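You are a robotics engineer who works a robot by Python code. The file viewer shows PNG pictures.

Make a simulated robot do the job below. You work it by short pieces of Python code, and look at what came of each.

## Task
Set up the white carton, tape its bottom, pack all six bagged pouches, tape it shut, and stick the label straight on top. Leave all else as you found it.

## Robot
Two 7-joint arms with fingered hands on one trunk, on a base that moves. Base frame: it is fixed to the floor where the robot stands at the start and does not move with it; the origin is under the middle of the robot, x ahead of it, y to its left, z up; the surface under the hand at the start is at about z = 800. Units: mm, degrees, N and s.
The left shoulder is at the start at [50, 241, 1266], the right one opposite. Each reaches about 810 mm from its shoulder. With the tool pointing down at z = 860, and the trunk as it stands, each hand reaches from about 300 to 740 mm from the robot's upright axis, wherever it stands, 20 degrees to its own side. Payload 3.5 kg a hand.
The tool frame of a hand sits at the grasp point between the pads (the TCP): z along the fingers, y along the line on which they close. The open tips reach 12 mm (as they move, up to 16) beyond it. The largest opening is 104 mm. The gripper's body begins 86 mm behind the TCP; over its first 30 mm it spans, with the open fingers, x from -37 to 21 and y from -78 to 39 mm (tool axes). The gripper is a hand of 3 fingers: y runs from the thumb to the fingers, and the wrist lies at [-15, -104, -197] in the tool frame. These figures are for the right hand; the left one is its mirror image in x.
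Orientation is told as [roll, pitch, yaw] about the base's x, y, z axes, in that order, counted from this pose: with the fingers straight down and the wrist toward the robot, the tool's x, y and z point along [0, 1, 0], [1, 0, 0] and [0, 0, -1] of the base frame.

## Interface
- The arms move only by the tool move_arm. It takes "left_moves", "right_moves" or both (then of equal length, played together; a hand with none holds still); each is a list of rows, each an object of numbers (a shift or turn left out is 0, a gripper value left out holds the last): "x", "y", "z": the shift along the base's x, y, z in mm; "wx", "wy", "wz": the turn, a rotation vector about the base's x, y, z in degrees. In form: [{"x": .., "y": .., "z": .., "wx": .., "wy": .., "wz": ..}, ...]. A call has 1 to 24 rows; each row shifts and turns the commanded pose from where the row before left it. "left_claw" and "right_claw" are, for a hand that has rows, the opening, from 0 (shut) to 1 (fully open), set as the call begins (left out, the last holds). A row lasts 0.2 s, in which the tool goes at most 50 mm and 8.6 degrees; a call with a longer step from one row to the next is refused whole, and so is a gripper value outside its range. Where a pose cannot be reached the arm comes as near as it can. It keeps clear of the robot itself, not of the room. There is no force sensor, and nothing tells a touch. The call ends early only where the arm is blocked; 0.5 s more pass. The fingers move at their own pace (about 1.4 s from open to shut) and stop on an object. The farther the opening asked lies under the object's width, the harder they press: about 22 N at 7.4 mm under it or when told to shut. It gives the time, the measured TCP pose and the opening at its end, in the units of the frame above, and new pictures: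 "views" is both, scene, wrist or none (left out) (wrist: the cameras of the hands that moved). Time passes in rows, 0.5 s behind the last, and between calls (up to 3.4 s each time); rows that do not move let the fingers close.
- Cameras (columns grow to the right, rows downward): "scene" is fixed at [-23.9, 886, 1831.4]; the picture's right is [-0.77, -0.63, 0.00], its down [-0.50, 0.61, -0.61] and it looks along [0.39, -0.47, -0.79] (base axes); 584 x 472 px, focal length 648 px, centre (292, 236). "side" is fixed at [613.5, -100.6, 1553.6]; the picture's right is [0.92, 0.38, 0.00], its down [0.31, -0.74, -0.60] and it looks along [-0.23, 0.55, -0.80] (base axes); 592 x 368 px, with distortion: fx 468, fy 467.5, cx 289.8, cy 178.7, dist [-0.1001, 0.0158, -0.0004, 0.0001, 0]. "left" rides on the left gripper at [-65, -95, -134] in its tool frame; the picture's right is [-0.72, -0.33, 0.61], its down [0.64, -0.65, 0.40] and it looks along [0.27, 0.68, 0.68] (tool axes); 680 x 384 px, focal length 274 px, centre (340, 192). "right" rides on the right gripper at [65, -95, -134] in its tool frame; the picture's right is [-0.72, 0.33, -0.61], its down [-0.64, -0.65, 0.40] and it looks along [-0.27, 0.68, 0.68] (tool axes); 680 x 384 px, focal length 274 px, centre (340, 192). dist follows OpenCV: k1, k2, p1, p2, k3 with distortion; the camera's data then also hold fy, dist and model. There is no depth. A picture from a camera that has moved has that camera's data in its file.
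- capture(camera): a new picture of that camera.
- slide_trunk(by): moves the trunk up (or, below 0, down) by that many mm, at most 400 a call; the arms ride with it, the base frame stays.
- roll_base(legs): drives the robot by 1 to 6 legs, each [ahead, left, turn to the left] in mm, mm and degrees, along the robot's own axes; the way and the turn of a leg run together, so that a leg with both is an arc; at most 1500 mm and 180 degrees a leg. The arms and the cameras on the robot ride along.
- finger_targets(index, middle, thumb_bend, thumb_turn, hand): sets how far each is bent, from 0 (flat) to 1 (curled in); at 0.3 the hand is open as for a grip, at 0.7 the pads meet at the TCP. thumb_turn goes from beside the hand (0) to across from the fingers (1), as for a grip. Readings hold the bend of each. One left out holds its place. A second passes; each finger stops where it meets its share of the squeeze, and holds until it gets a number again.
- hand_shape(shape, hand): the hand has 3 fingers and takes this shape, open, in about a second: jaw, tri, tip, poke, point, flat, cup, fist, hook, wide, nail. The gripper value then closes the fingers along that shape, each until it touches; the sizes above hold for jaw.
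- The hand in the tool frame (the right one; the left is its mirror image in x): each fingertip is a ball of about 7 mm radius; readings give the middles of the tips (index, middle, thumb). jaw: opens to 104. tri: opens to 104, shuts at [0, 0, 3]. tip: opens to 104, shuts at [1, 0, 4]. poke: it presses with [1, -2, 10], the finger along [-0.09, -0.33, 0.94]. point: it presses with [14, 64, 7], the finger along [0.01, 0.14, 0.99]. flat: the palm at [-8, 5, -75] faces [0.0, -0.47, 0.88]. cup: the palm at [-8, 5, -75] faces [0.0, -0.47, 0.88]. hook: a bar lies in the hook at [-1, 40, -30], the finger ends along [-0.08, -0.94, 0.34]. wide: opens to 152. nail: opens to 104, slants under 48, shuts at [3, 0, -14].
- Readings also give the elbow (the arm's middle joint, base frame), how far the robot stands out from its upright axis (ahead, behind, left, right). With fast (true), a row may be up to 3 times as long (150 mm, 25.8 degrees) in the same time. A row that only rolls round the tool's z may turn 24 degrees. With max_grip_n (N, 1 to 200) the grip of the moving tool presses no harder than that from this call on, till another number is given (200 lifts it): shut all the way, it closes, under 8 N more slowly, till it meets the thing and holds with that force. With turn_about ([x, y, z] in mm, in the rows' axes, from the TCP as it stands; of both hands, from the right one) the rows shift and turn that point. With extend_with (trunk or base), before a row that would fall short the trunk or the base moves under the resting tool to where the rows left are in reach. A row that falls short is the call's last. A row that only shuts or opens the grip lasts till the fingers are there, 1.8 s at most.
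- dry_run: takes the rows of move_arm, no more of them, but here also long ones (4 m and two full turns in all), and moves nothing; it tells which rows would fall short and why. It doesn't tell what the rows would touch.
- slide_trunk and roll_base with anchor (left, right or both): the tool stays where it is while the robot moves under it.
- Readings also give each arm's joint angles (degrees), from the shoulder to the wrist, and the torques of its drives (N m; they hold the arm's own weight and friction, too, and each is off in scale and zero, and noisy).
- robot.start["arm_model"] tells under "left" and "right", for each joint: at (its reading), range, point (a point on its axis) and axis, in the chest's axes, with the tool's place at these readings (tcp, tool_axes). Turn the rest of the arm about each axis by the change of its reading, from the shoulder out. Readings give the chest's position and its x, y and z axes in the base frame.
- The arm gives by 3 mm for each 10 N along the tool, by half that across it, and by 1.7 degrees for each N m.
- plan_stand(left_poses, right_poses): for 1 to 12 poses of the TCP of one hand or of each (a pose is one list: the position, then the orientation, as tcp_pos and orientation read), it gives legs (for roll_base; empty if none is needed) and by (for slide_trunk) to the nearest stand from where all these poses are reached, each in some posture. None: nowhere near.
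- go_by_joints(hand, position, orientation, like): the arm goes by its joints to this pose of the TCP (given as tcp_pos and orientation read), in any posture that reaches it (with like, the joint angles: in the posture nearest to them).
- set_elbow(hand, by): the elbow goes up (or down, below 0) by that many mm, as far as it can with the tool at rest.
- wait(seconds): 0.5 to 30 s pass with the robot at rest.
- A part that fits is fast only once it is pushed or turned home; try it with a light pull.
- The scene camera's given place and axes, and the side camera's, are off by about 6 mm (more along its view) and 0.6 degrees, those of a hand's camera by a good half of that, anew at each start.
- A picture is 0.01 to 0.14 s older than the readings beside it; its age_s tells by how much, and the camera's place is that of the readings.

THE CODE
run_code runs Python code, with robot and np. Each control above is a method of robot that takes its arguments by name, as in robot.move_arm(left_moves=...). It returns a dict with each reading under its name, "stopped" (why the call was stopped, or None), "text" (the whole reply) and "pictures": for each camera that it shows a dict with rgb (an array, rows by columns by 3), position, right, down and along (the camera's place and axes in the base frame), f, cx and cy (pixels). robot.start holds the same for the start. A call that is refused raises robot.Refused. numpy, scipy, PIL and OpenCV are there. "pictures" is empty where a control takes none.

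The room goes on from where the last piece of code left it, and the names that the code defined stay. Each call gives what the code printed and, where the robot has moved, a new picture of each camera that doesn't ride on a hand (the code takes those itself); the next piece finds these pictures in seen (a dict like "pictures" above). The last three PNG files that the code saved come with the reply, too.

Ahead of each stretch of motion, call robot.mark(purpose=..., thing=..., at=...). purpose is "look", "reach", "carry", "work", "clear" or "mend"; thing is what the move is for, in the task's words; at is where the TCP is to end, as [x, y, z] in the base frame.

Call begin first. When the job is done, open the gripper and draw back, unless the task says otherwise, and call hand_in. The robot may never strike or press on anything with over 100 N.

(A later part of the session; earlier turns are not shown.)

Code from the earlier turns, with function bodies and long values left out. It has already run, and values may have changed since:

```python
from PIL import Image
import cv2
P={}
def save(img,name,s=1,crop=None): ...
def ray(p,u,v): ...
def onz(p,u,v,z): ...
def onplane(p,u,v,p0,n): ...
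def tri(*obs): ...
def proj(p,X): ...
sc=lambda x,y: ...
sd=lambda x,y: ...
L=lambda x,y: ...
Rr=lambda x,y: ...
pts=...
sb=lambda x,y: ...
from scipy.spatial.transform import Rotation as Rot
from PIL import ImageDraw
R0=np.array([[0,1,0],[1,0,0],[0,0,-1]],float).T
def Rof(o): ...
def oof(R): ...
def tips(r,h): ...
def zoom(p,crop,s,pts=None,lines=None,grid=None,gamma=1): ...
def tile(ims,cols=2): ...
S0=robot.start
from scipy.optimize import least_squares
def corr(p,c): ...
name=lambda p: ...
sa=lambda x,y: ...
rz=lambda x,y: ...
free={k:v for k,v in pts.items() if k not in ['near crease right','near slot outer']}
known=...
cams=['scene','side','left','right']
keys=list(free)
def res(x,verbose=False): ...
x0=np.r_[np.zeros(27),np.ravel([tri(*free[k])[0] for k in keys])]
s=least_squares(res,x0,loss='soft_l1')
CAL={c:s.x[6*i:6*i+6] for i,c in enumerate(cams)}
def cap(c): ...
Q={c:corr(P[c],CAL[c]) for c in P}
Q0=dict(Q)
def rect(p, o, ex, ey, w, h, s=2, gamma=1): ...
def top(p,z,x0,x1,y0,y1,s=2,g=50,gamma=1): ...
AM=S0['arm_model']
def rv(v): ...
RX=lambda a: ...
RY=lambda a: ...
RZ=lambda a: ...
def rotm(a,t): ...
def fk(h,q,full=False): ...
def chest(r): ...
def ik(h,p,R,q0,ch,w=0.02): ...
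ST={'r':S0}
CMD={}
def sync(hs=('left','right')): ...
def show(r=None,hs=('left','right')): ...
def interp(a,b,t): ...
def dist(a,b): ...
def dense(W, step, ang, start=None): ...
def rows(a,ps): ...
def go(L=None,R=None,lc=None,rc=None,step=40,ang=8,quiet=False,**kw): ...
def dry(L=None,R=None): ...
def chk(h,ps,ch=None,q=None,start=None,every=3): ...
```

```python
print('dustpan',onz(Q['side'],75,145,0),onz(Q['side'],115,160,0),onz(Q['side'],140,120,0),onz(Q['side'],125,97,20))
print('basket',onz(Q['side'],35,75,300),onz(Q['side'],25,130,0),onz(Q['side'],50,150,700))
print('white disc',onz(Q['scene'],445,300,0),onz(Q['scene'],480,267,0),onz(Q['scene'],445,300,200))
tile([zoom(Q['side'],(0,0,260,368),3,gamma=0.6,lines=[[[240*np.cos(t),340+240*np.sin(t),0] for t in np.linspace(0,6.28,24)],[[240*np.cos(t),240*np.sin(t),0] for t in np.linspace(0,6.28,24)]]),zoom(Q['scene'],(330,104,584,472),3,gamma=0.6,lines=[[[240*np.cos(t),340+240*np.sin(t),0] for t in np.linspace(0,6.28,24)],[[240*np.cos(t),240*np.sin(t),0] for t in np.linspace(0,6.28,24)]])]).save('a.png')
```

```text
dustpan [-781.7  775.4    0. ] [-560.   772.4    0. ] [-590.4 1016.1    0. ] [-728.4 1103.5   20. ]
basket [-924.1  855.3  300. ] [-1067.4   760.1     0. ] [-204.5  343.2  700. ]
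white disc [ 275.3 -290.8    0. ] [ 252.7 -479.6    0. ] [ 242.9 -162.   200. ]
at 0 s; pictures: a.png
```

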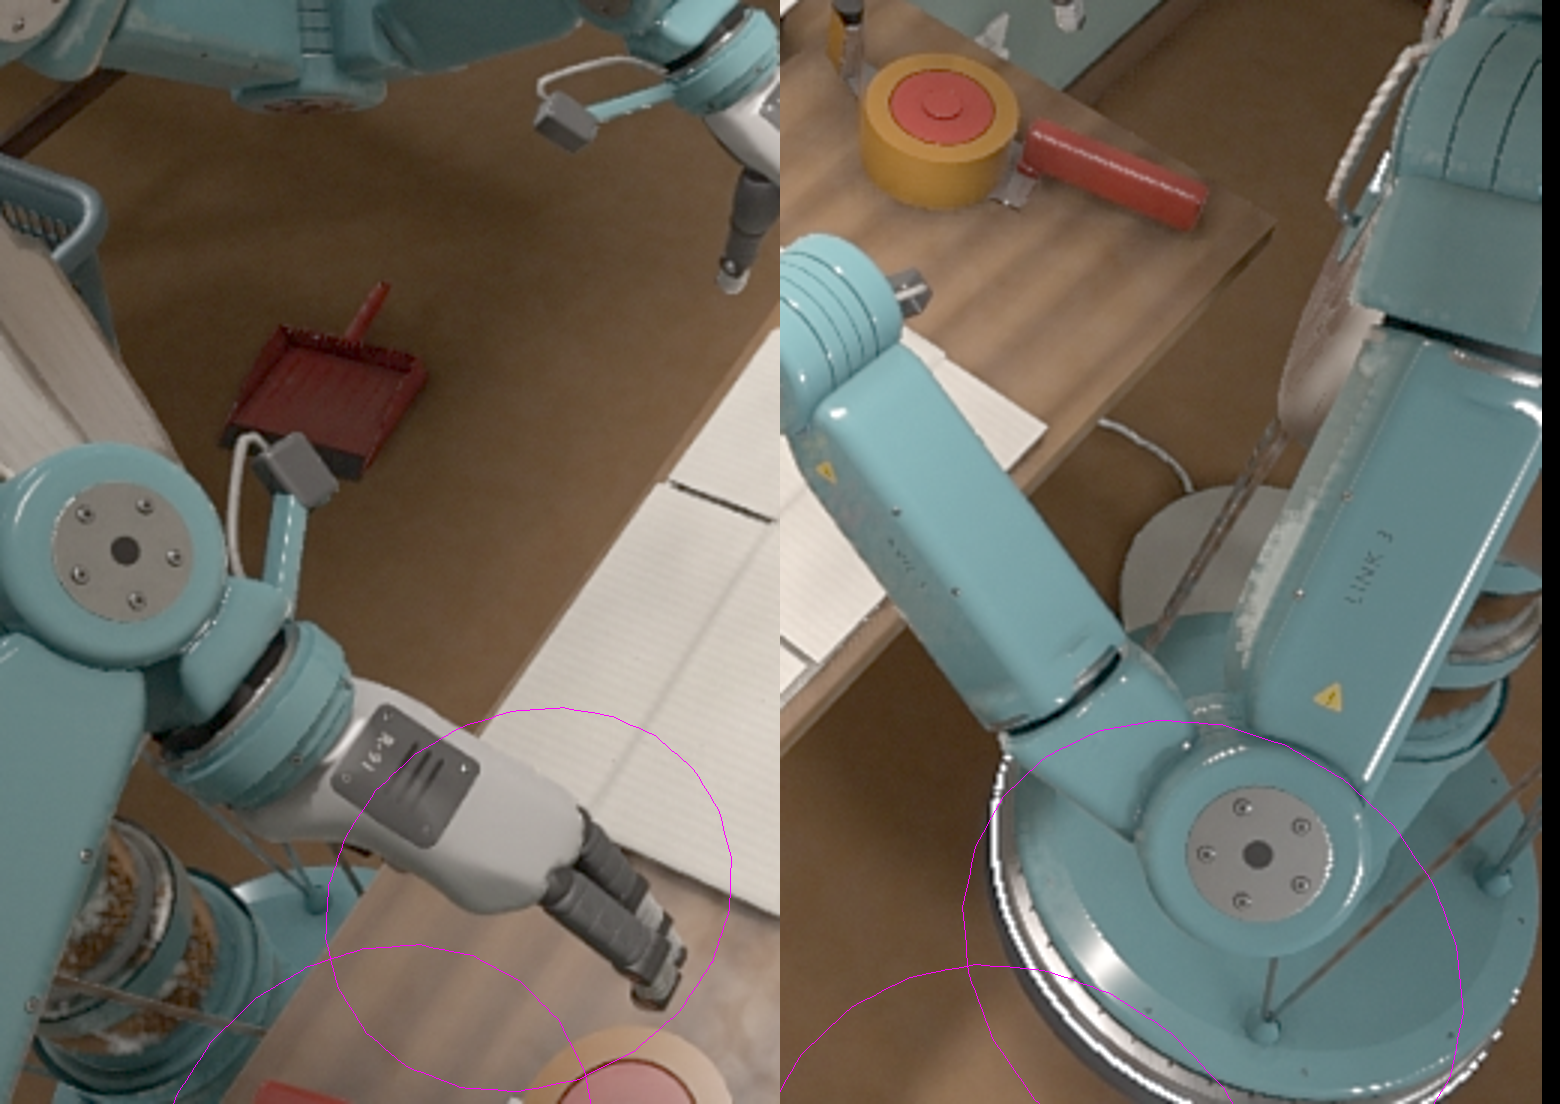

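```python
def chest_at(bx,by,dz=0):
    c,A=chest(S0);return (np.array([bx+31,by,1268+dz]),A)
def TR(z,y):
    z=np.array(z,float);z/=np.linalg.norm(z);y=np.array(y,float);y=y-z*(y@z);y/=np.linalg.norm(y);return np.array([np.cross(y,z),y,z]).T
ch=chest_at(-40,340)
def sols(h,p,R,ch):
    for q0 in ([20,30,-10,90,-30,-60,0],[20,30,-10,90,150,60,160],[20,30,-10,90,-150,60,-160]):
        q0=np.array(q0,float)
        if h=='left': q0=q0*[1,1,1,1,1,1,1]
        q,e=ik(h,p,R,q0,ch,0.005);print('   ',q.round(),'e%.1f'%e,'elb',(ch[0]+ch[1]@fk(h,q,True)[2][3]).round())
RYp=RZ(90)@R0;RYm=RZ(-90)@R0
for nm,h,p,R in [('open0','right',[408,170,830],RX(25)@RYp),('open1','right',[408,290,930],RX(50)@RYp),('pinch','right',[300,230,930],RY(-90)@RYp),('stand','right',[400,230,1050],RYp),('gun','right',[350,-12,828],RZ(8)@RYp),
  ('gunup','right',[400,200,1220],TR([1,0,0],[0,-1,0])),('gunup2','right',[400,520,1220],TR([1,0,0],[0,-1,0])),('gunup45','right',[400,350,1170],RX(-45)@TR([1,0,0],[0,-1,0])),
  ('gunx','right',[400,350,1220],TR([0,1,0],[1,0,0])),
  ('lopen','left',[408,570,812],RYm),('lpinch','left',[300,470,840],RY(-90)@RYm),('pouch','left',[320,680,870],R0),('pouch','left',[600,680,870],R0)]:
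    print(nm,h);sols(h,p,R,ch)
```

```text
open0 right
    [ 29.  24. -19.  64.  92. -83. -94.] e0.0 elb [ 150.  -17. 1023.]
    [  6.  44. -46.  91. 162. -19. 170.] e173.7 elb [  37.  -93. 1034.]
    [  82.   34. -139.   64. -158.  -53. -139.] e0.0 elb [ 259.  -55. 1187.]
open1 right
    [ 27.  14. -15.  71. 105. -81. -89.] e0.0 elb [ 147.   36. 1003.]
    [  2.  28. -41. 100. 162. -19. 170.] e187.3 elb [ 20. -23. 989.]
    [  78.   33. -125.   71. -149.  -58. -143.] e0.0 elb [ 262.  -43. 1175.]
pinch right
    [  -3.   49.  -62.  121. -101.  -34.   30.] e0.0 elb [  -3. -111. 1049.]
    [-32.  19. -18. 121. 132. -15. 140.] e0.0 elb [-141.   11. 1020.]
    [  97.  -15. -145.  136. -162.  113. -117.] e117.1 elb [ 299.  192. 1256.]
stand right
    [ 61.  36. -48. 103.  89. -84. -34.] e0.0 elb [ 235.  -61. 1141.]
    [ 22. -21. -18. 124. 162. 113. 107.] e126.7 elb [ 117.  216. 1008.]
    [ 133.   32. -145.  123. -101.    9. -170.] e56.3 elb [ 232.  -47. 1412.]
gun right
    [ 26.  51. -29.  77.  92. -83. -96.] e0.0 elb [ 107. -126. 1088.]
    [ 82.  -6. 121.  77. 100.  93.   4.] e0.0 elb [ 302.  105. 1183.]
    [  78.   48. -145.   53. -162.  -67. -152.] e68.2 elb [ 208. -114. 1181.]
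gunup right
    [ 20.  -8. -48. 132. -83. -92. 122.] e0.0 elb [105. 162. 985.]
    [ 60. -21.  25. 142. 162. 113. 170.] e277.5 elb [ 261.  196. 1125.]
    [ -14.  -21.  -23.  124. -133.  -34. -170.] e93.5 elb [-56. 218. 996.]
gunup2 right
    [  56.  -21.  -83.   89.  -56. -113.  155.] e80.3 elb [ 224.  234. 1098.]
    [-36. -21. -55. 125. 162. -23. 170.] e275.4 elb [-155.  229. 1049.]
    [ 116.  -21. -104.   95. -136.  113.   31.] e97.5 elb [ 267.  234. 1359.]
gunup45 right
    [  24.   -7.  -67.  102. -101.  -89.  114.] e0.0 elb [119. 164. 991.]
    [-23. -21. -33. 125. 162. -20. 170.] e127.7 elb [ -95.  222. 1010.]
    [  -9.  -21.  -28.  104. -162.  -40. -170.] e93.8 elb [-31. 220. 992.]
gunx right
    [ 25.  11. -18. 130.  47. -55.  79.] e0.0 elb [139.  52. 996.]
    [-64. -21. -69. 142. 162.  -2. 170.] e269.9 elb [-239.  233. 1159.]
    [  25.   11.  -18.  130. -133.   55. -102.] e0.0 elb [139.  53. 996.]
lopen left
    [ 31.  32. -29.  75.  76. -79. -79.] e0.0 elb [ 151.  730. 1043.]
    [ 46. -21.  61.  75. 162. 110.  49.] e0.1 elb [ 213.  496. 1057.]
    [  89.   39. -145.   79. -162.  -29. -141.] e34.1 elb [ 252.  758. 1219.]
lpinch left
    [-27.  16. -16.  99. -30.  31. -60.] e0.0 elb [-120.  655. 1004.]
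    [-29.   6.  -7.  99. 130. -38. 135.] e0.0 elb [-133.  609. 1001.]
    [  82.  -10. -145.  119. -162.  110. -124.] e152.0 elb [ 292.  513. 1176.]
pouch left
    [-17.  32.   9. 128.  25. -69.  14.] e0.0 elb [ -56.  743. 1019.]
    [  9. -21.  27. 126. 162.  89. 146.] e52.9 elb [ 56. 485. 982.]
    [ -17.   58.   -6.  128. -156.   57. -137.] e0.0 elb [ -24.  835. 1105.]
pouch left
    [ 44.  15.  -3.  57.  18. -60.  -7.] e0.0 elb [ 218.  660. 1060.]
    [ 81. -14. 109.  57. 128.  44. 111.] e0.1 elb [ 300.  535. 1187.]
    [  69.   40.  -82.   57. -121.   38. -151.] e0.0 elb [ 237.  751. 1159.]
at 0 s; pictures: none, as the robot has not moved
```

```python
s4=lambda x,y:(Q0['scene'],40+x/4,270+y/4);d5=lambda x,y:(Q0['side'],270+(x-850)/5,20+y/5)
PO={'purple':[(s4(298,57),d5(1553,428)),(s4(85,232),d5(1620,267))],'pink':[(s4(377,128),d5(1432,388)),(s4(160,305),d5(1506,234))],
'blue':[(s4(463,203),d5(1312,350)),(s4(240,385),d5(1390,203))],'green':[(s4(543,278),d5(1194,319)),(s4(327,468),d5(1281,170))],
'yellow':[(s4(628,358),d5(1083,287)),(s4(417,552),d5(1173,139))],'red':[(s4(722,441),),(s4(511,645),d5(1068,108))]}
for k,v in PO.items(): print(k,[tri(*o) if len(o)>1 else onz(*o[0],882) for o in v])
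ch0=chest(S0);Rr0=RX(25)@RZ(-2)@RYp
qe,e=ik('right',[450,-160,950],Rr0,np.array([29,24,-19,80,92,-83,-94.]),ch0,0.005);print(qe,e)
qs=np.array(S0['right_joint angles'])
for t in np.linspace(0,1,11):
    x,Rt,ps,ax=fk('right',qs+(qe-qs)*t,True);print(round(t,1),ch0[0]+ch0[1]@x,ch0[0]+ch0[1]@ps[5])
```

```text
purple [(array([581.2, 618. , 889.1]), array([0.7, 0.7])), (array([585.3, 729.1, 887.1]), array([1.2, 1.2]))]
pink [(array([529.3, 620.5, 889.8]), array([1., 1.])), (array([534.7, 730.6, 887.9]), array([0.3, 0.3]))]
blue [(array([476.5, 622.4, 889.9]), array([1.8, 1.8])), (array([482.7, 732.5, 887.4]), array([0.8, 0.8]))]
green [(array([426. , 624.4, 888.4]), array([0.2, 0.2])), (array([430.9, 734.2, 888. ]), array([0.2, 0.2]))]
yellow [(array([375.5, 627.1, 886.9]), array([0.1, 0.1])), (array([379.3, 735.2, 888.9]), array([0.1, 0.1]))]
red [array([324.7, 627.5, 882. ]), (array([327. , 737.7, 888.9]), array([0.6, 0.6]))]
[ 34.2  37.9 -28.1  86.9 103.4 -75.5 -71.3] 0.0009112927506466869
0.0 [ 407.8   41.7 1024.2] [ 303.2   26.6 1221.4]
0.1 [ 329.9   88.9 1011. ] [ 333.7    9.  1220. ]
0.2 [ 275.2  133.5 1071.1] [ 363.5  -13.9 1214.4]
0.3 [ 289.1  154.8 1174.7] [ 391.5  -41.9 1204.7]
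0.4 [ 379.4  133.9 1263.5] [ 416.4  -74.7 1191.4]
0.5 [ 509.    69.3 1285.3] [ 437.3 -111.7 1175.2]
0.6 [ 618.8  -18.1 1224.8] [ 453.3 -152.5 1156.9]
0.7 [ 662.3  -96.2 1111.1] [ 464.  -196.3 1137.7]
0.8 [ 629.5 -141.6  999.8] [ 468.8 -242.4 1118.4]
0.9 [ 545.9 -154.9  940. ] [ 467.9 -290.1 1100.3]
1.0 [ 450. -160.  950.] [ 461.5 -338.5 1084.4]
at 0 s; pictures: none, as the robot has not moved
```

```python
robot.mark(purpose='reach',thing='white carton',at=[395,165,900])
r=robot.go_by_joints(hand='right',position=[450,-160,950],orientation=list(map(float,oof(Rr0))),like=list(map(float,qe)));ST['r']=r;sync();show()
G1=cap('right');G1s=cap('scene')
zoom(G1,(0,0,680,384),2,gamma=0.6).save('a.png')
c=proj(G1,[520,-25,830]);zoom(G1,(int(c[0]-70),int(c[1]-60),int(c[0]+70),int(c[1]+60)),9,gamma=0.6).save('b.png')
```

```text
t 2.9 stopped: stopped (right hand): the arm was blocked; the commanded pose is now the measured one base [-1.3, 1.0, 0.3] chest [31.0, 0.9, 1268.8]
  left [362.2 436.8 982.3] [0.0, 0.0, 0.0] gap 103.5 bend [0.3, 0.3, 0.3, 0.97] err [0. 0. 0.] [0. 0. 0.] 
    q [-14.7, 43.6, 32.6, 127.6, 51.2, -81.4, 6.4] tq [3.16, 9.33, 4.68, 3.24, -0.01, 0.58, -0.02] elb [1.7, 458.5, 1061.7]
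  right [ 292.2   34.4 1123.1] [-138.5, 82.1, 171.0] gap 103.9 bend [0.3, 0.3, 0.3, 0.97] err [0. 0. 0.] [0. 0. 0.] 
    q [69.9, 32.4, -70.4, 107.6, -55.6, 73.7, -59.6] tq [7.9, -1.05, 5.21, 1.64, 0.46, -0.42, -0.03] elb [299.6, -377.4, 1163.2]
at 3 s; pictures: scene, side, a.png, b.png
```

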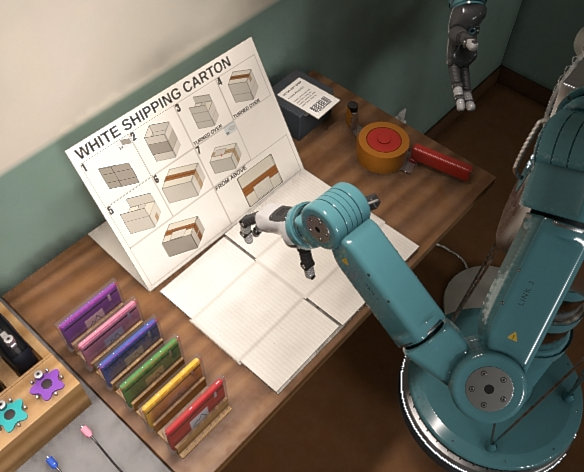

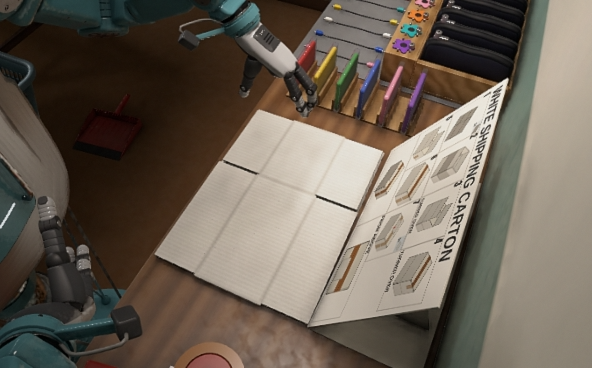

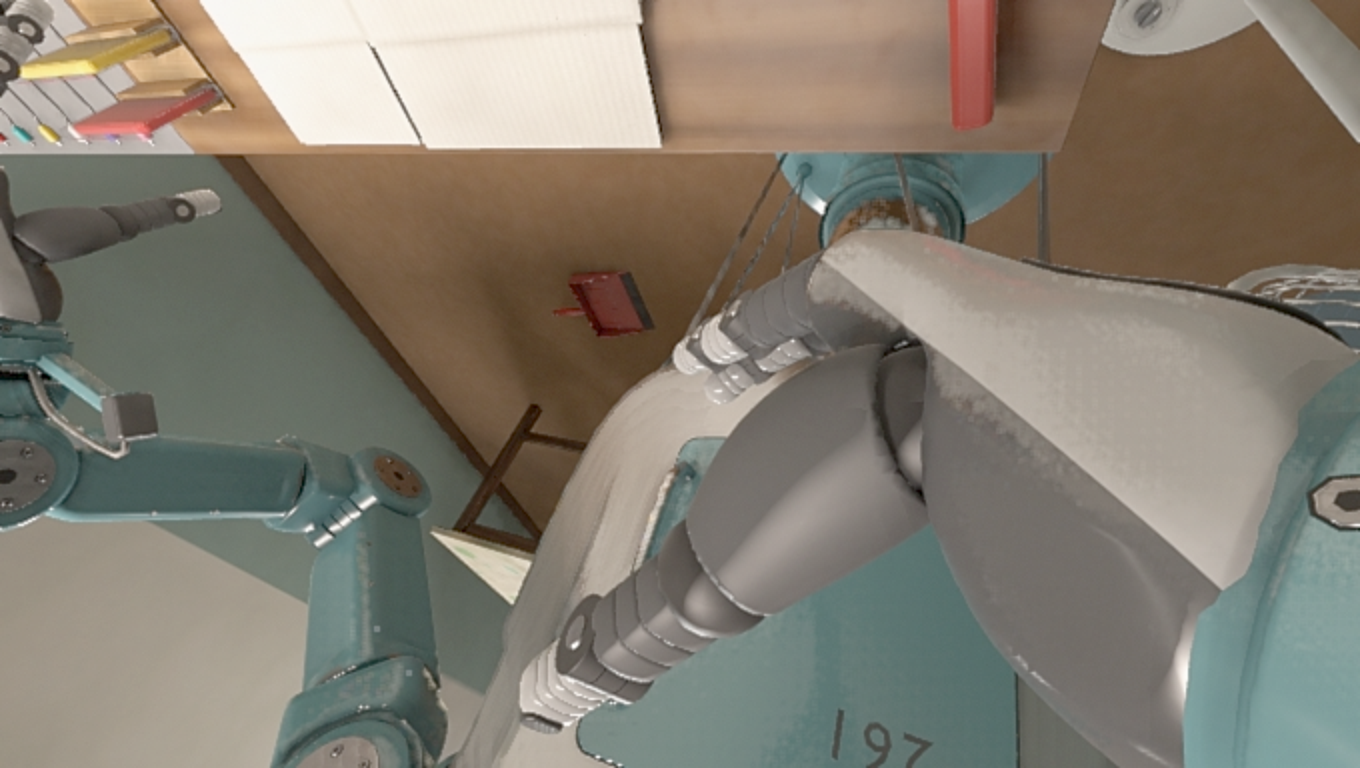

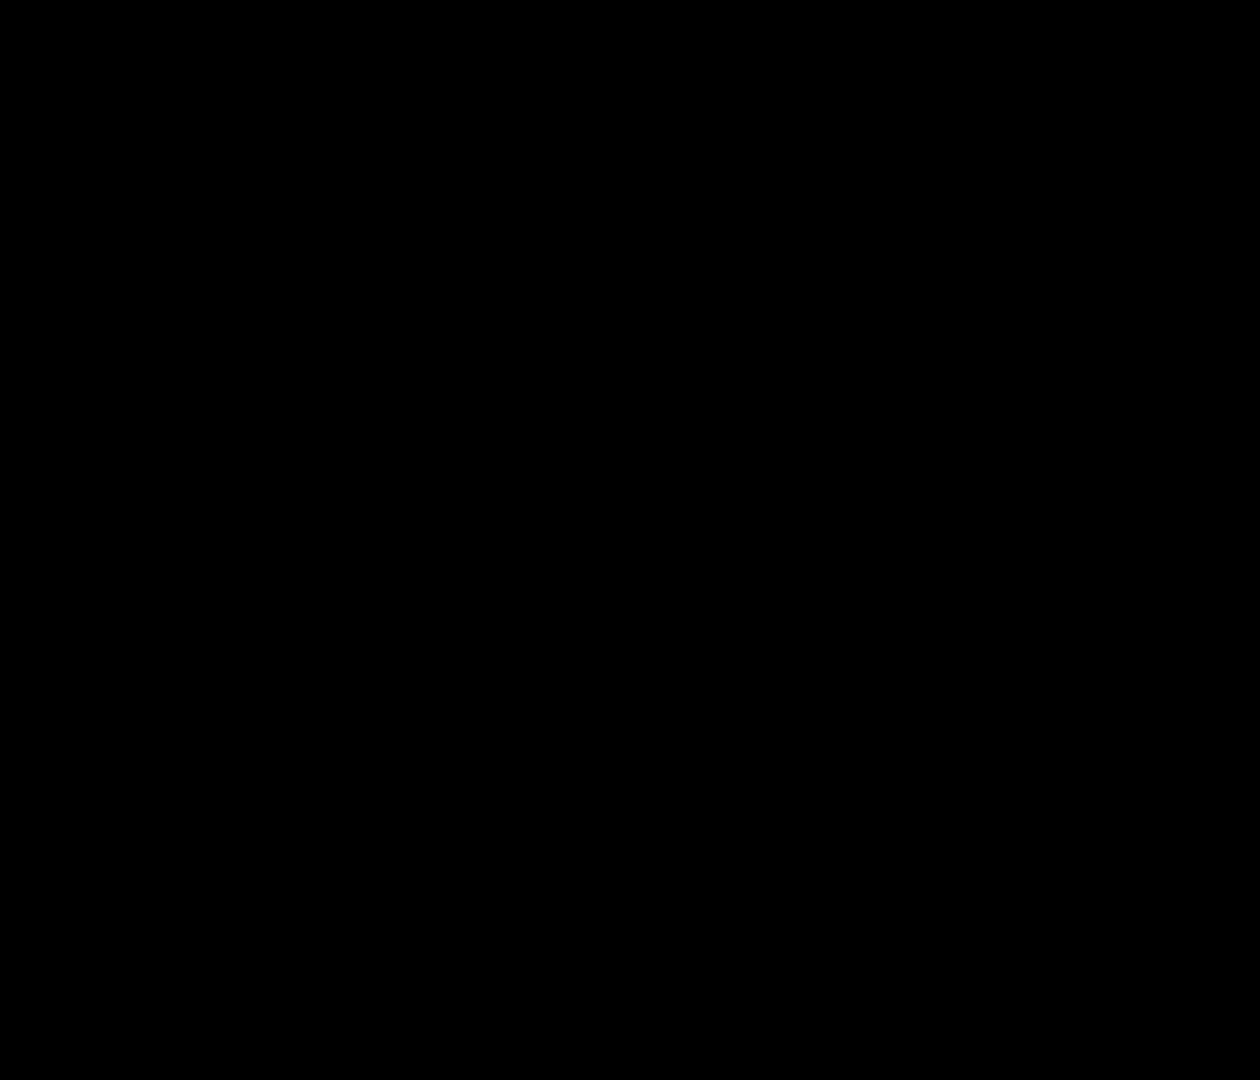

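```python
print(ST['r']['text'])
print({k:v for k,v in G1.items() if k!='rgb'})
G1d=cap('side');G1l=cap('left')
print('disc',onz(G1,572,8,20),onz(G1,552,22,0),onz(G1,590,27,0),onz(G1,625,12,0))
for z in [200,400,600,700,800,900,1000]: print(z,onz(G1,640,0,z),onz(G1,680,52,z))
d=np.abs(G1s['rgb'].astype(float)-Q0['scene']['rgb'].astype(float)).mean(2)
tile([zoom(Q0['scene'],(400,0,584,340),3,gamma=0.6),zoom(G1s,(400,0,584,340),3,gamma=0.6),Image.fromarray(np.clip(d*6,0,255).astype(np.uint8)).crop((400,0,584,340)).resize((552,1020))],3).save('a.png')
zoom(G1,(500,0,680,200),6).save('b.png')
zoom(G1l,(0,0,680,384),2,gamma=0.7).save('c.png')
```

```text
clock: 2.9
left_tcp_pos: [362.2, 436.8, 982.3]
left_orientation: [0.0, 0.0, 0.0]
left_finger_gap: 103.5
left_shape: jaw
left_bend: [0.3, 0.3, 0.3, 0.97]
left_fingertips: [[-6.1, 58.3, 2.9], [11.0, 59.1, 4.4], [-0.5, -59.3, 1.8]]
left_joint angles: [-14.7, 43.6, 32.6, 127.6, 51.2, -81.4, 6.4]
left_joint torques: [3.16, 9.33, 4.68, 3.24, -0.01, 0.58, -0.02]
left_elbow: [1.7, 458.5, 1061.7]
right_tcp_pos: [292.2, 34.4, 1123.1]
right_orientation: [-138.5, 82.1, 171.0]
right_finger_gap: 103.9
right_shape: jaw
right_bend: [0.3, 0.3, 0.3, 0.97]
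right_fingertips: [[5.1, 57.7, 3.3], [-11.1, 58.8, 4.3], [-0.2, -59.1, 1.9]]
right_joint angles: [69.9, 32.4, -70.4, 107.6, -55.6, 73.7, -59.6]
right_joint torques: [7.9, -1.05, 5.21, 1.64, 0.46, -0.42, -0.03]
right_elbow: [299.6, -377.4, 1163.2]
trunk travel left (down, up): [-362.0, 392.0]
robot x, y, heading: [-1.3, 1.0, 0.3]
stands out: [480.0, 240.0, 532.0, 446.0]
chest position: [31.0, 0.9, 1268.8]
chest axes: [[0.9965, 0.0001, -0.0834], [-0.0001, 1.0, -0.0009], [0.0834, 0.0009, 0.9965]]
stopped (right hand): the arm was blocked; the commanded pose is now the measured one
{'position': array([ 430.9,  -29.6, 1194.7]), 'right': array([-0.2, -0.9, -0.3]), 'down': array([-0.7, -0.1,  0.7]), 'along': array([-0.7,  0.4, -0.6]), 'f': 274.0, 'cx': 340.0, 'cy': 192.0, 'age_s': 0.039}
disc [  28.6 -327.3   20. ] [ -14.6 -289.8    0. ] [ -41.  -401.3    0. ] [  -5.5 -474.9    0. ]
200 [  91.9 -418.7  200. ] [ -44.7 -560.3  200. ]
400 [ 160.1 -340.5  400. ] [  51.  -453.6  400. ]
600 [ 228.2 -262.2  600. ] [ 146.6 -346.9  600. ]
700 [ 262.3 -223.1  700. ] [ 194.4 -293.5  700. ]
800 [ 296.4 -184.   800. ] [ 242.2 -240.2  800. ]
900 [ 330.5 -144.9  900. ] [ 290.  -186.8  900. ]
1000 [ 364.5 -105.7 1000. ] [ 337.8 -133.5 1000. ]
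at 3 s; pictures: a.png, b.png, c.png
```

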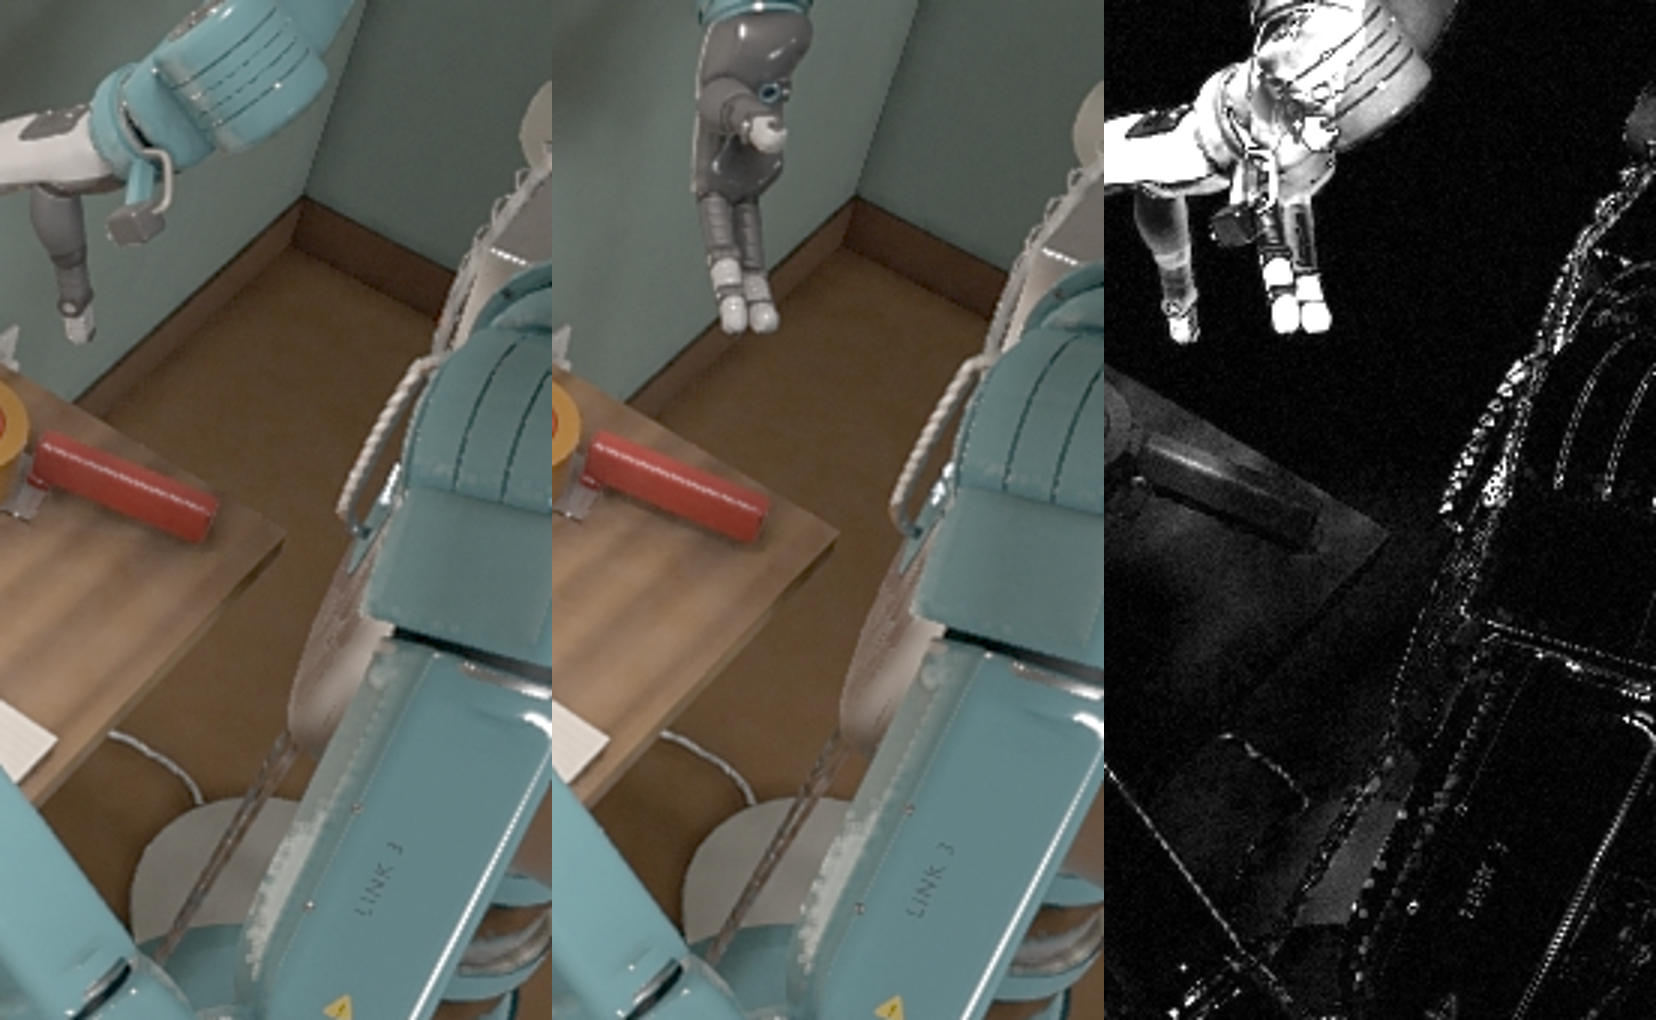

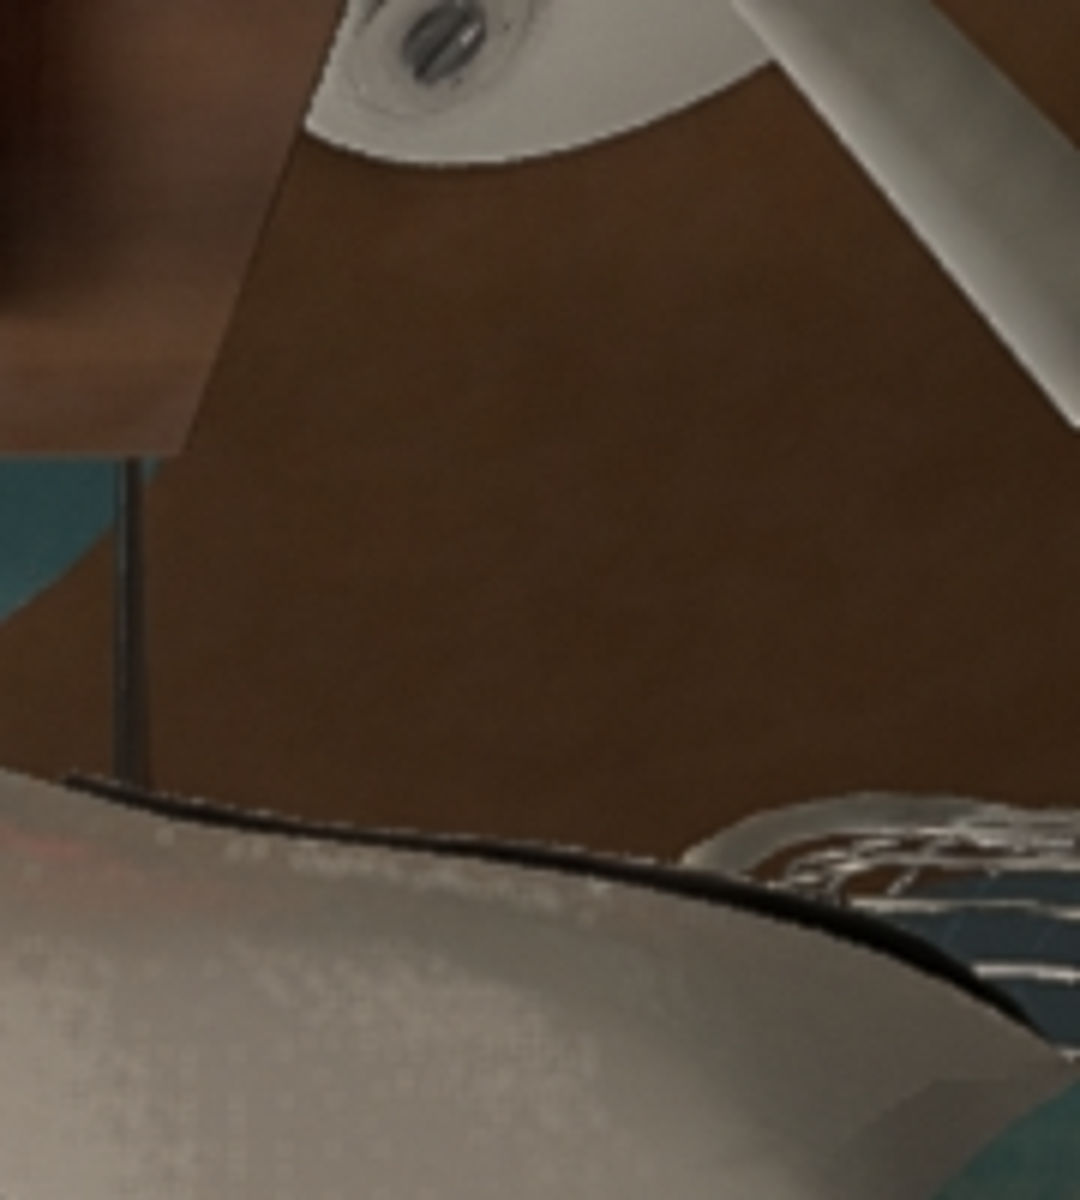

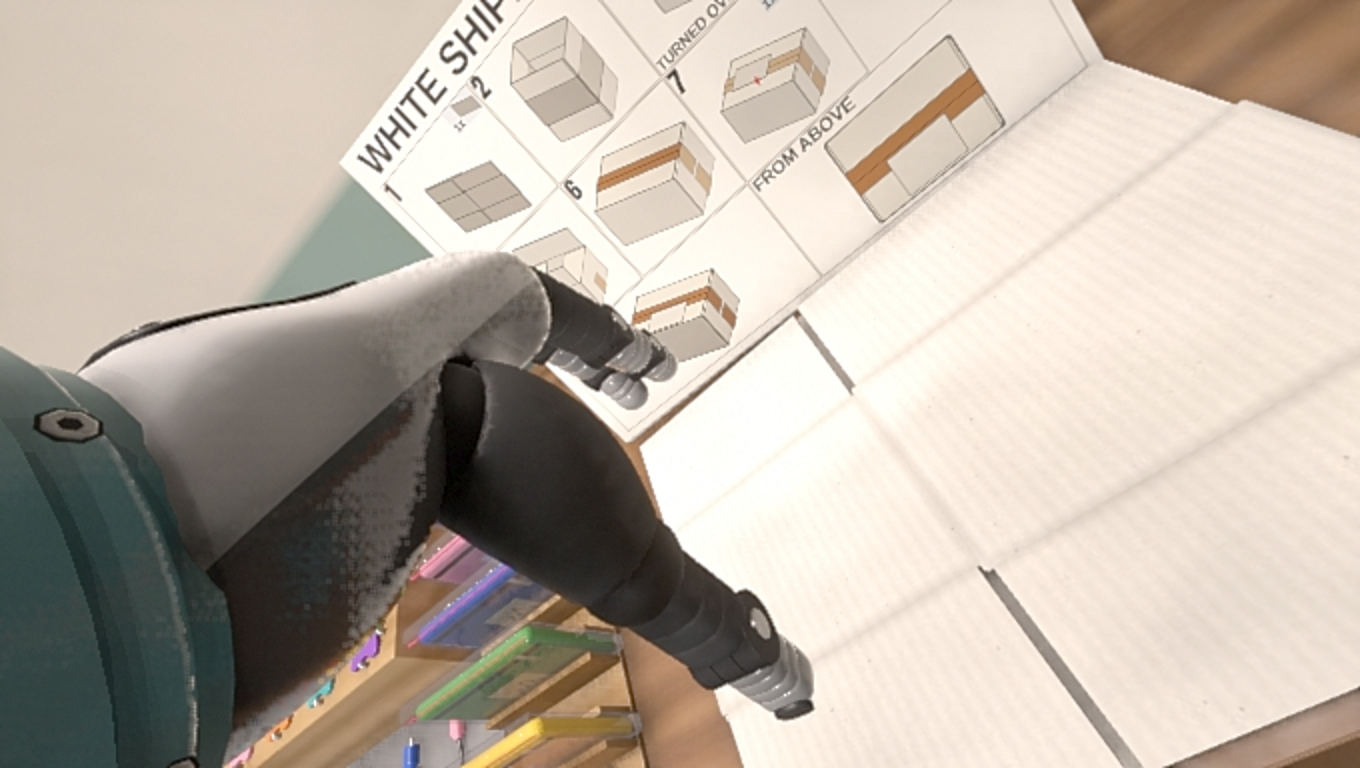

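```python
robot.mark(purpose='reach',thing='white carton',at=[252,360,1123])
r=robot.roll_base(legs=[[-40,330,0]]);ST['r']=r;sync();show()
ch=chest(r)
qe,e=ik('right',[370,160,990],Rr0,np.array([29,24,-19,80,92,-83,-94.]),ch,0.005);print(qe,e)
qs=np.array(r['right_joint angles'])
for t in np.linspace(0,1,11):
    x,Rt,ps,ax=fk('right',qs+(qe-qs)*t,True);print(round(t,1),ch[0]+ch[1]@x,ch[0]+ch[1]@ps[5],ch[0]+ch[1]@ps[3])
G2=cap('right');G2l=cap('left')
zoom(G2,(0,0,680,384),2,gamma=0.6).save('a.png');zoom(G2l,(0,0,680,384),2,gamma=0.8).save('b.png')
```

```text
t 4.7 stopped: stopped in leg 1: the robot was blocked; the commanded pose is now the measured one base [1.8, 2.8, -0.2] chest [29.9, 3.5, 1266.9]
  left [361.5 441.1 982.4] [0.0, 0.0, 0.0] gap 103.5 bend [0.3, 0.3, 0.3, 0.97] err [0. 0. 0.] [0. 0. 0.] 
    q [-14.6, 43.6, 32.7, 127.6, 51.2, -81.5, 6.5] tq [3.24, 9.22, 4.77, 3.21, 0.0, 0.58, -0.03] elb [4.0, 461.9, 1061.0]
  right [ 294.5   37.7 1124.1] [-138.8, 82.4, 170.6] gap 103.9 bend [0.3, 0.3, 0.3, 0.97] err [0. 0. 0.] [0. 0. 0.] 
    q [70.1, 32.4, -70.2, 107.4, -55.6, 73.9, -59.7] tq [8.7, -0.72, 5.47, 1.63, 0.64, -0.33, -0.04] elb [297.7, -375.8, 1162.8]
[ 41.5   5.8 -53.9  98.8  63.  -57.7 -27.6] 0.0017437369920608127
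0.0 [ 294.   36. 1123.] [ 420.  -128.1 1208.1] [ 298.4 -375.9 1162. ]
0.1 [ 306.2   77.6 1181.3] [ 417.9 -115.5 1198.5] [ 298.6 -363.6 1147.6]
0.2 [ 339.5  102.9 1231.7] [ 415.3 -103.3 1189.2] [ 297.5 -351.  1133.2]
0.3 [ 388.3  115.4 1262.2] [ 412.2  -91.4 1180.1] [ 295.1 -338.1 1119. ]
0.4 [ 442.9  120.3 1265.3] [ 408.7  -79.8 1171.3] [ 291.3 -325.1 1105. ]
0.5 [ 490.8  123.1 1239.7] [ 404.8  -68.6 1162.8] [ 286.3 -312.  1091.5]
0.6 [ 520.2  127.8 1190.6] [ 400.5  -57.8 1154.6] [ 280.1 -298.7 1078.4]
0.7 [ 522.6  136.2 1128.5] [ 396.1  -47.4 1146.6] [ 272.7 -285.3 1065.9]
0.8 [ 495.3  147.1 1066.6] [ 391.4  -37.3 1139. ] [ 264.2 -271.8 1054.2]
0.9 [ 441.5  156.7 1017.5] [ 386.5  -27.7 1131.6] [ 254.7 -258.3 1043.2]
1.0 [370. 160. 990.] [ 381.4  -18.5 1124.5] [ 244.3 -244.8 1033.2]
at 5 s; pictures: scene, side, a.png, b.png
```

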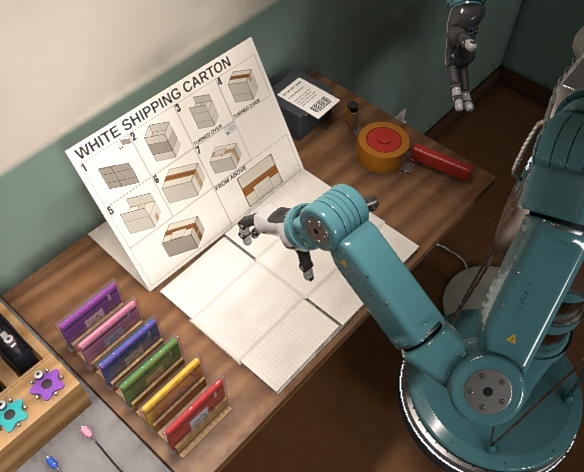

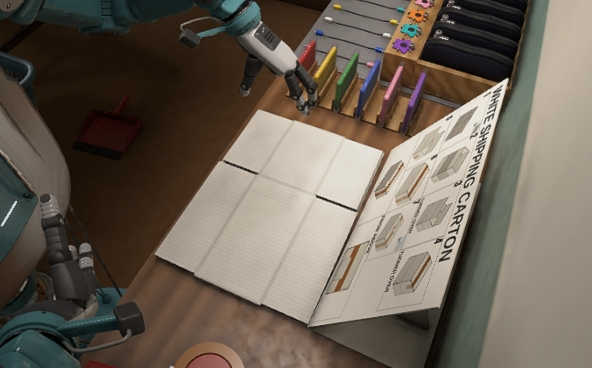

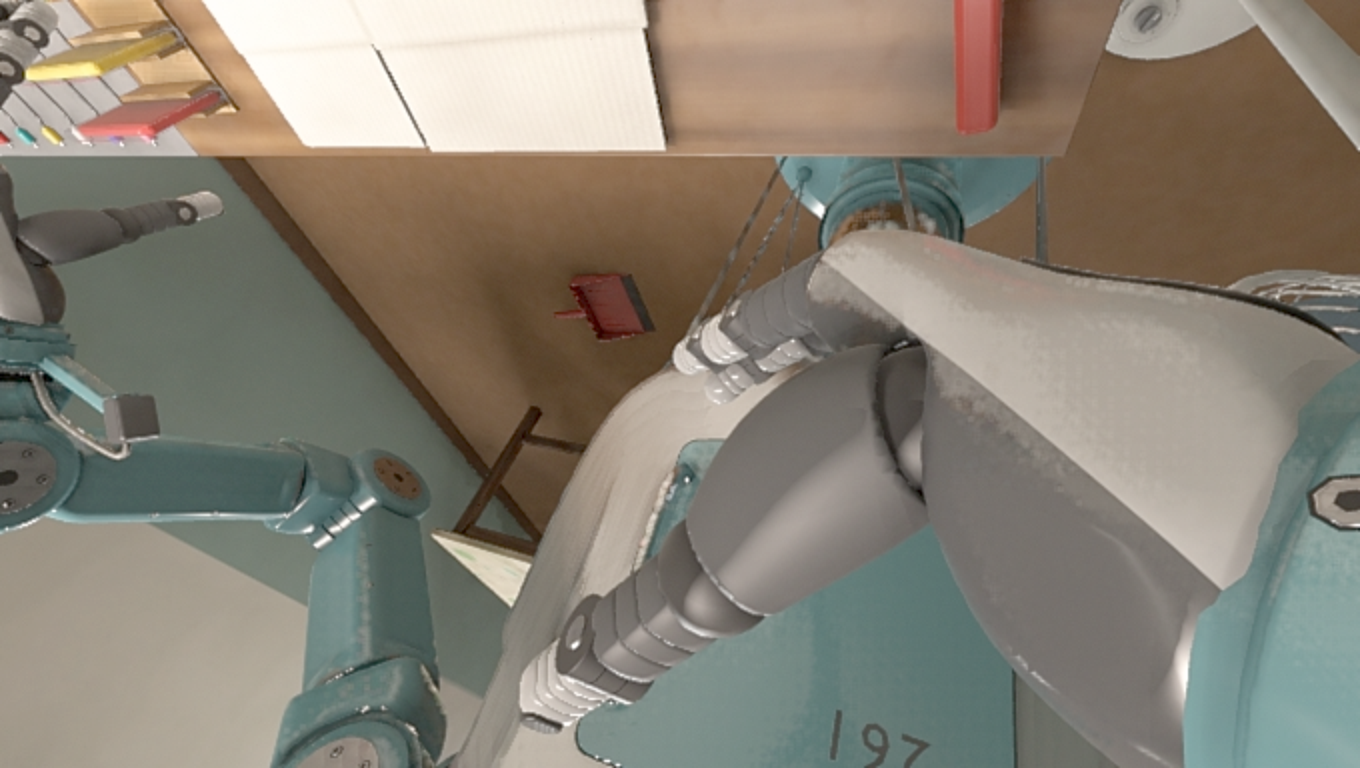

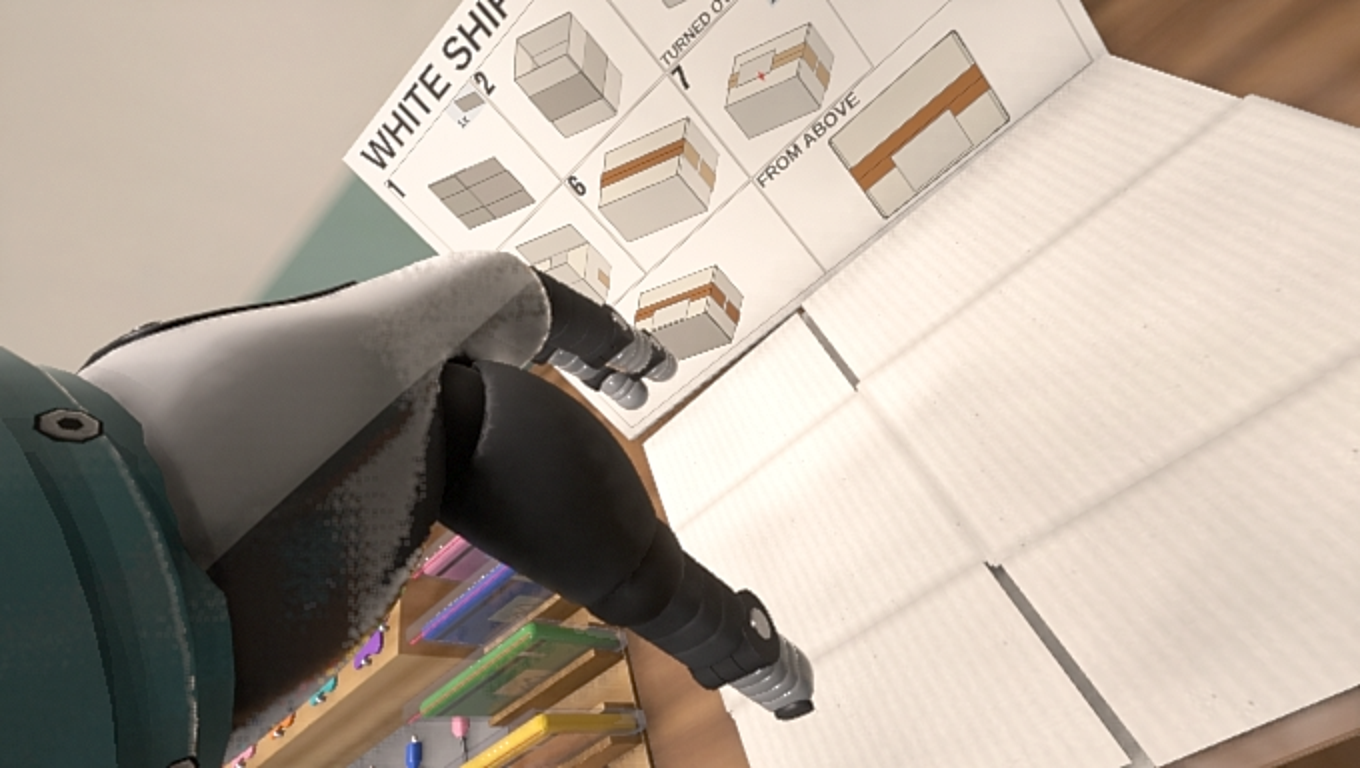

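```python
print(ST['r']['text'][-400:])
for uv in [(615,143),(645,132),(680,135),(680,175),(650,150)]:
    print(uv,[onz(G1,*uv,z).round() for z in (700,800,900,1000)])
rim=[onz(G1,*uv,25) for uv in [(551,22),(575,27),(600,24),(629,11)]]+[onz(Q0['scene'],*uv,25) for uv in [(444,300),(447,283),(458,271),(480,266),(498,267)]]
rim=np.array(rim);s=least_squares(lambda c:np.hypot(rim[:,0]-c[0],rim[:,1]-c[1])-c[2],[130,-380,170]);print(s.x,s.fun)
def jpath(h,qs,qe,ch,n=9):
    a=ch[0]+ch[1]@fk(h,qs)[0];b=ch[0]+ch[1]@fk(h,qe)[0]
    for t in np.linspace(0,1,n):
        x,Rt,ps,ax=fk(h,qs+(qe-qs)*t,True);x=ch[0]+ch[1]@x;u=np.clip((x-a)@(b-a)/((b-a)@(b-a)),0,1)
        print(round(t,2),'tcp',x.round(),'dev',round(np.linalg.norm(x-a-u*(b-a))),'wr',(ch[0]+ch[1]@ps[5]).round(),'elb',(ch[0]+ch[1]@ps[3]).round())
    return b,ch[1]@Rt
qs=np.array(ST['r']['right_joint angles']);ch=chest(ST['r'])
for qe in ([82,8,-84,95,20,-10,-45],[85,8,-84,90,90,-50,-45],[85,8,-84,85,100,-75,-45]):
    b,Rb=jpath('right',qs,np.array(qe,float),ch);print(b,oof(Rb))
zoom(G2,(480,60,680,260),6,gamma=0.6).save('a.png')
zoom(cap('scene'),(484,0,584,150),8,gamma=0.6).save('b.png')
```

```text
.47, 1.63, 0.64, -0.33, -0.04]
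right_elbow: [297.7, -375.8, 1162.8]
trunk travel left (down, up): [-362.0, 392.0]
robot x, y, heading: [1.8, 2.8, -0.2]
stands out: [482.0, 240.0, 532.0, 446.0]
chest position: [29.9, 3.5, 1266.9]
chest axes: [[0.9965, 0.0, -0.0836], [-0.0001, 1.0, -0.0009], [0.0836, 0.0009, 0.9965]]
stopped in leg 1: the robot was blocked; the commanded pose is now the measured one
(615, 143) [array([  40., -289.,  700.]), array([ 119., -237.,  800.]), array([ 198., -184.,  900.]), array([ 277., -132., 1000.])]
(645, 132) [array([  65., -317.,  700.]), array([ 139., -259.,  800.]), array([ 213., -201.,  900.]), array([ 287., -143., 1000.])]
(680, 135) [array([  61., -361.,  700.]), array([ 136., -294.,  800.]), array([ 210., -227.,  900.]), array([ 285., -160., 1000.])]
(680, 175) [array([ -25., -404.,  700.]), array([  67., -329.,  800.]), array([ 159., -253.,  900.]), array([ 251., -177., 1000.])]
(650, 150) [array([  28., -341.,  700.]), array([ 109., -278.,  800.]), array([ 191., -215.,  900.]), array([ 272., -152., 1000.])]
[ 133.5 -358.6  164.2] [-5.7 -3.4  4.2  8.4  0.3  4.6  4.6 -6.  -6.9]
0.0 tcp [ 294.   36. 1123.] dev 0 wr [ 420. -128. 1208.] elb [ 298. -376. 1162.]
0.12 tcp [ 301.   76. 1168.] dev 39 wr [ 420. -109. 1209.] elb [ 307. -361. 1165.]
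0.25 tcp [ 317.  109. 1208.] dev 68 wr [ 419.  -90. 1211.] elb [ 315. -346. 1168.]
0.38 tcp [ 341.  138. 1241.] dev 87 wr [ 418.  -70. 1212.] elb [ 323. -331. 1173.]
0.5 tcp [ 371.  163. 1263.] dev 93 wr [ 415.  -51. 1214.] elb [ 329. -315. 1178.]
0.62 tcp [ 403.  185. 1270.] dev 86 wr [ 411.  -32. 1216.] elb [ 335. -299. 1183.]
0.75 tcp [ 434.  204. 1264.] dev 66 wr [ 406.  -13. 1217.] elb [ 339. -283. 1189.]
0.88 tcp [ 461.  220. 1243.] dev 37 wr [ 401.    6. 1219.] elb [ 343. -267. 1195.]
1.0 tcp [ 479.  231. 1212.] dev 0 wr [ 394.   24. 1220.] elb [ 346. -251. 1201.]
[ 479.2  231.  1211.9] [-97.3  10.  129.7]
0.0 tcp [ 294.   36. 1123.] dev 0 wr [ 420. -128. 1208.] elb [ 298. -376. 1162.]
0.12 tcp [ 312.   84. 1201.] dev 93 wr [ 423. -110. 1211.] elb [ 308. -361. 1167.]
0.25 tcp [ 358.  116. 1262.] dev 168 wr [ 426.  -92. 1214.] elb [ 317. -346. 1172.]
0.38 tcp [ 420.  138. 1290.] dev 216 wr [ 427.  -73. 1217.] elb [ 324. -331. 1178.]
0.5 tcp [ 481.  155. 1277.] dev 229 wr [ 427.  -54. 1220.] elb [ 331. -315. 1185.]
0.62 tcp [ 520.  168. 1229.] dev 203 wr [ 427.  -36. 1224.] elb [ 337. -299. 1192.]
0.75 tcp [ 523.  173. 1162.] dev 151 wr [ 425.  -17. 1227.] elb [ 342. -283. 1200.]
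0.88 tcp [ 487.  168. 1097.] dev 82 wr [ 423.    1. 1231.] elb [ 346. -267. 1208.]
1.0 tcp [ 421.  150. 1052.] dev 0 wr [ 420.   19. 1234.] elb [ 349. -251. 1217.]
[ 421.4  149.7 1052.1] [-21.8  -3.6 116.2]
0.0 tcp [ 294.   36. 1123.] dev 0 wr [ 420. -128. 1208.] elb [ 298. -376. 1162.]
0.12 tcp [ 325.   89. 1208.] dev 105 wr [ 426. -111. 1210.] elb [ 308. -361. 1167.]
0.25 tcp [ 392.  119. 1267.] dev 193 wr [ 431.  -94. 1212.] elb [ 317. -346. 1172.]
0.38 tcp [ 473.  134. 1279.] dev 256 wr [ 435.  -76. 1214.] elb [ 324. -331. 1178.]
0.5 tcp [ 540.  139. 1241.] dev 275 wr [ 438.  -58. 1217.] elb [ 331. -315. 1185.]
0.62 tcp [ 568.  136. 1168.] dev 244 wr [ 441.  -41. 1220.] elb [ 337. -299. 1192.]
0.75 tcp [ 545.  124. 1088.] dev 180 wr [ 442.  -23. 1223.] elb [ 342. -283. 1200.]
0.88 tcp [ 478.   99. 1031.] dev 96 wr [ 443.   -5. 1226.] elb [ 346. -267. 1208.]
1.0 tcp [ 390.   63. 1018.] dev 0 wr [ 443.   13. 1230.] elb [ 349. -251. 1217.]
[ 390.2   62.6 1018. ] [  1.6   9.8 119.8]
at 5 s; pictures: a.png, b.png
```

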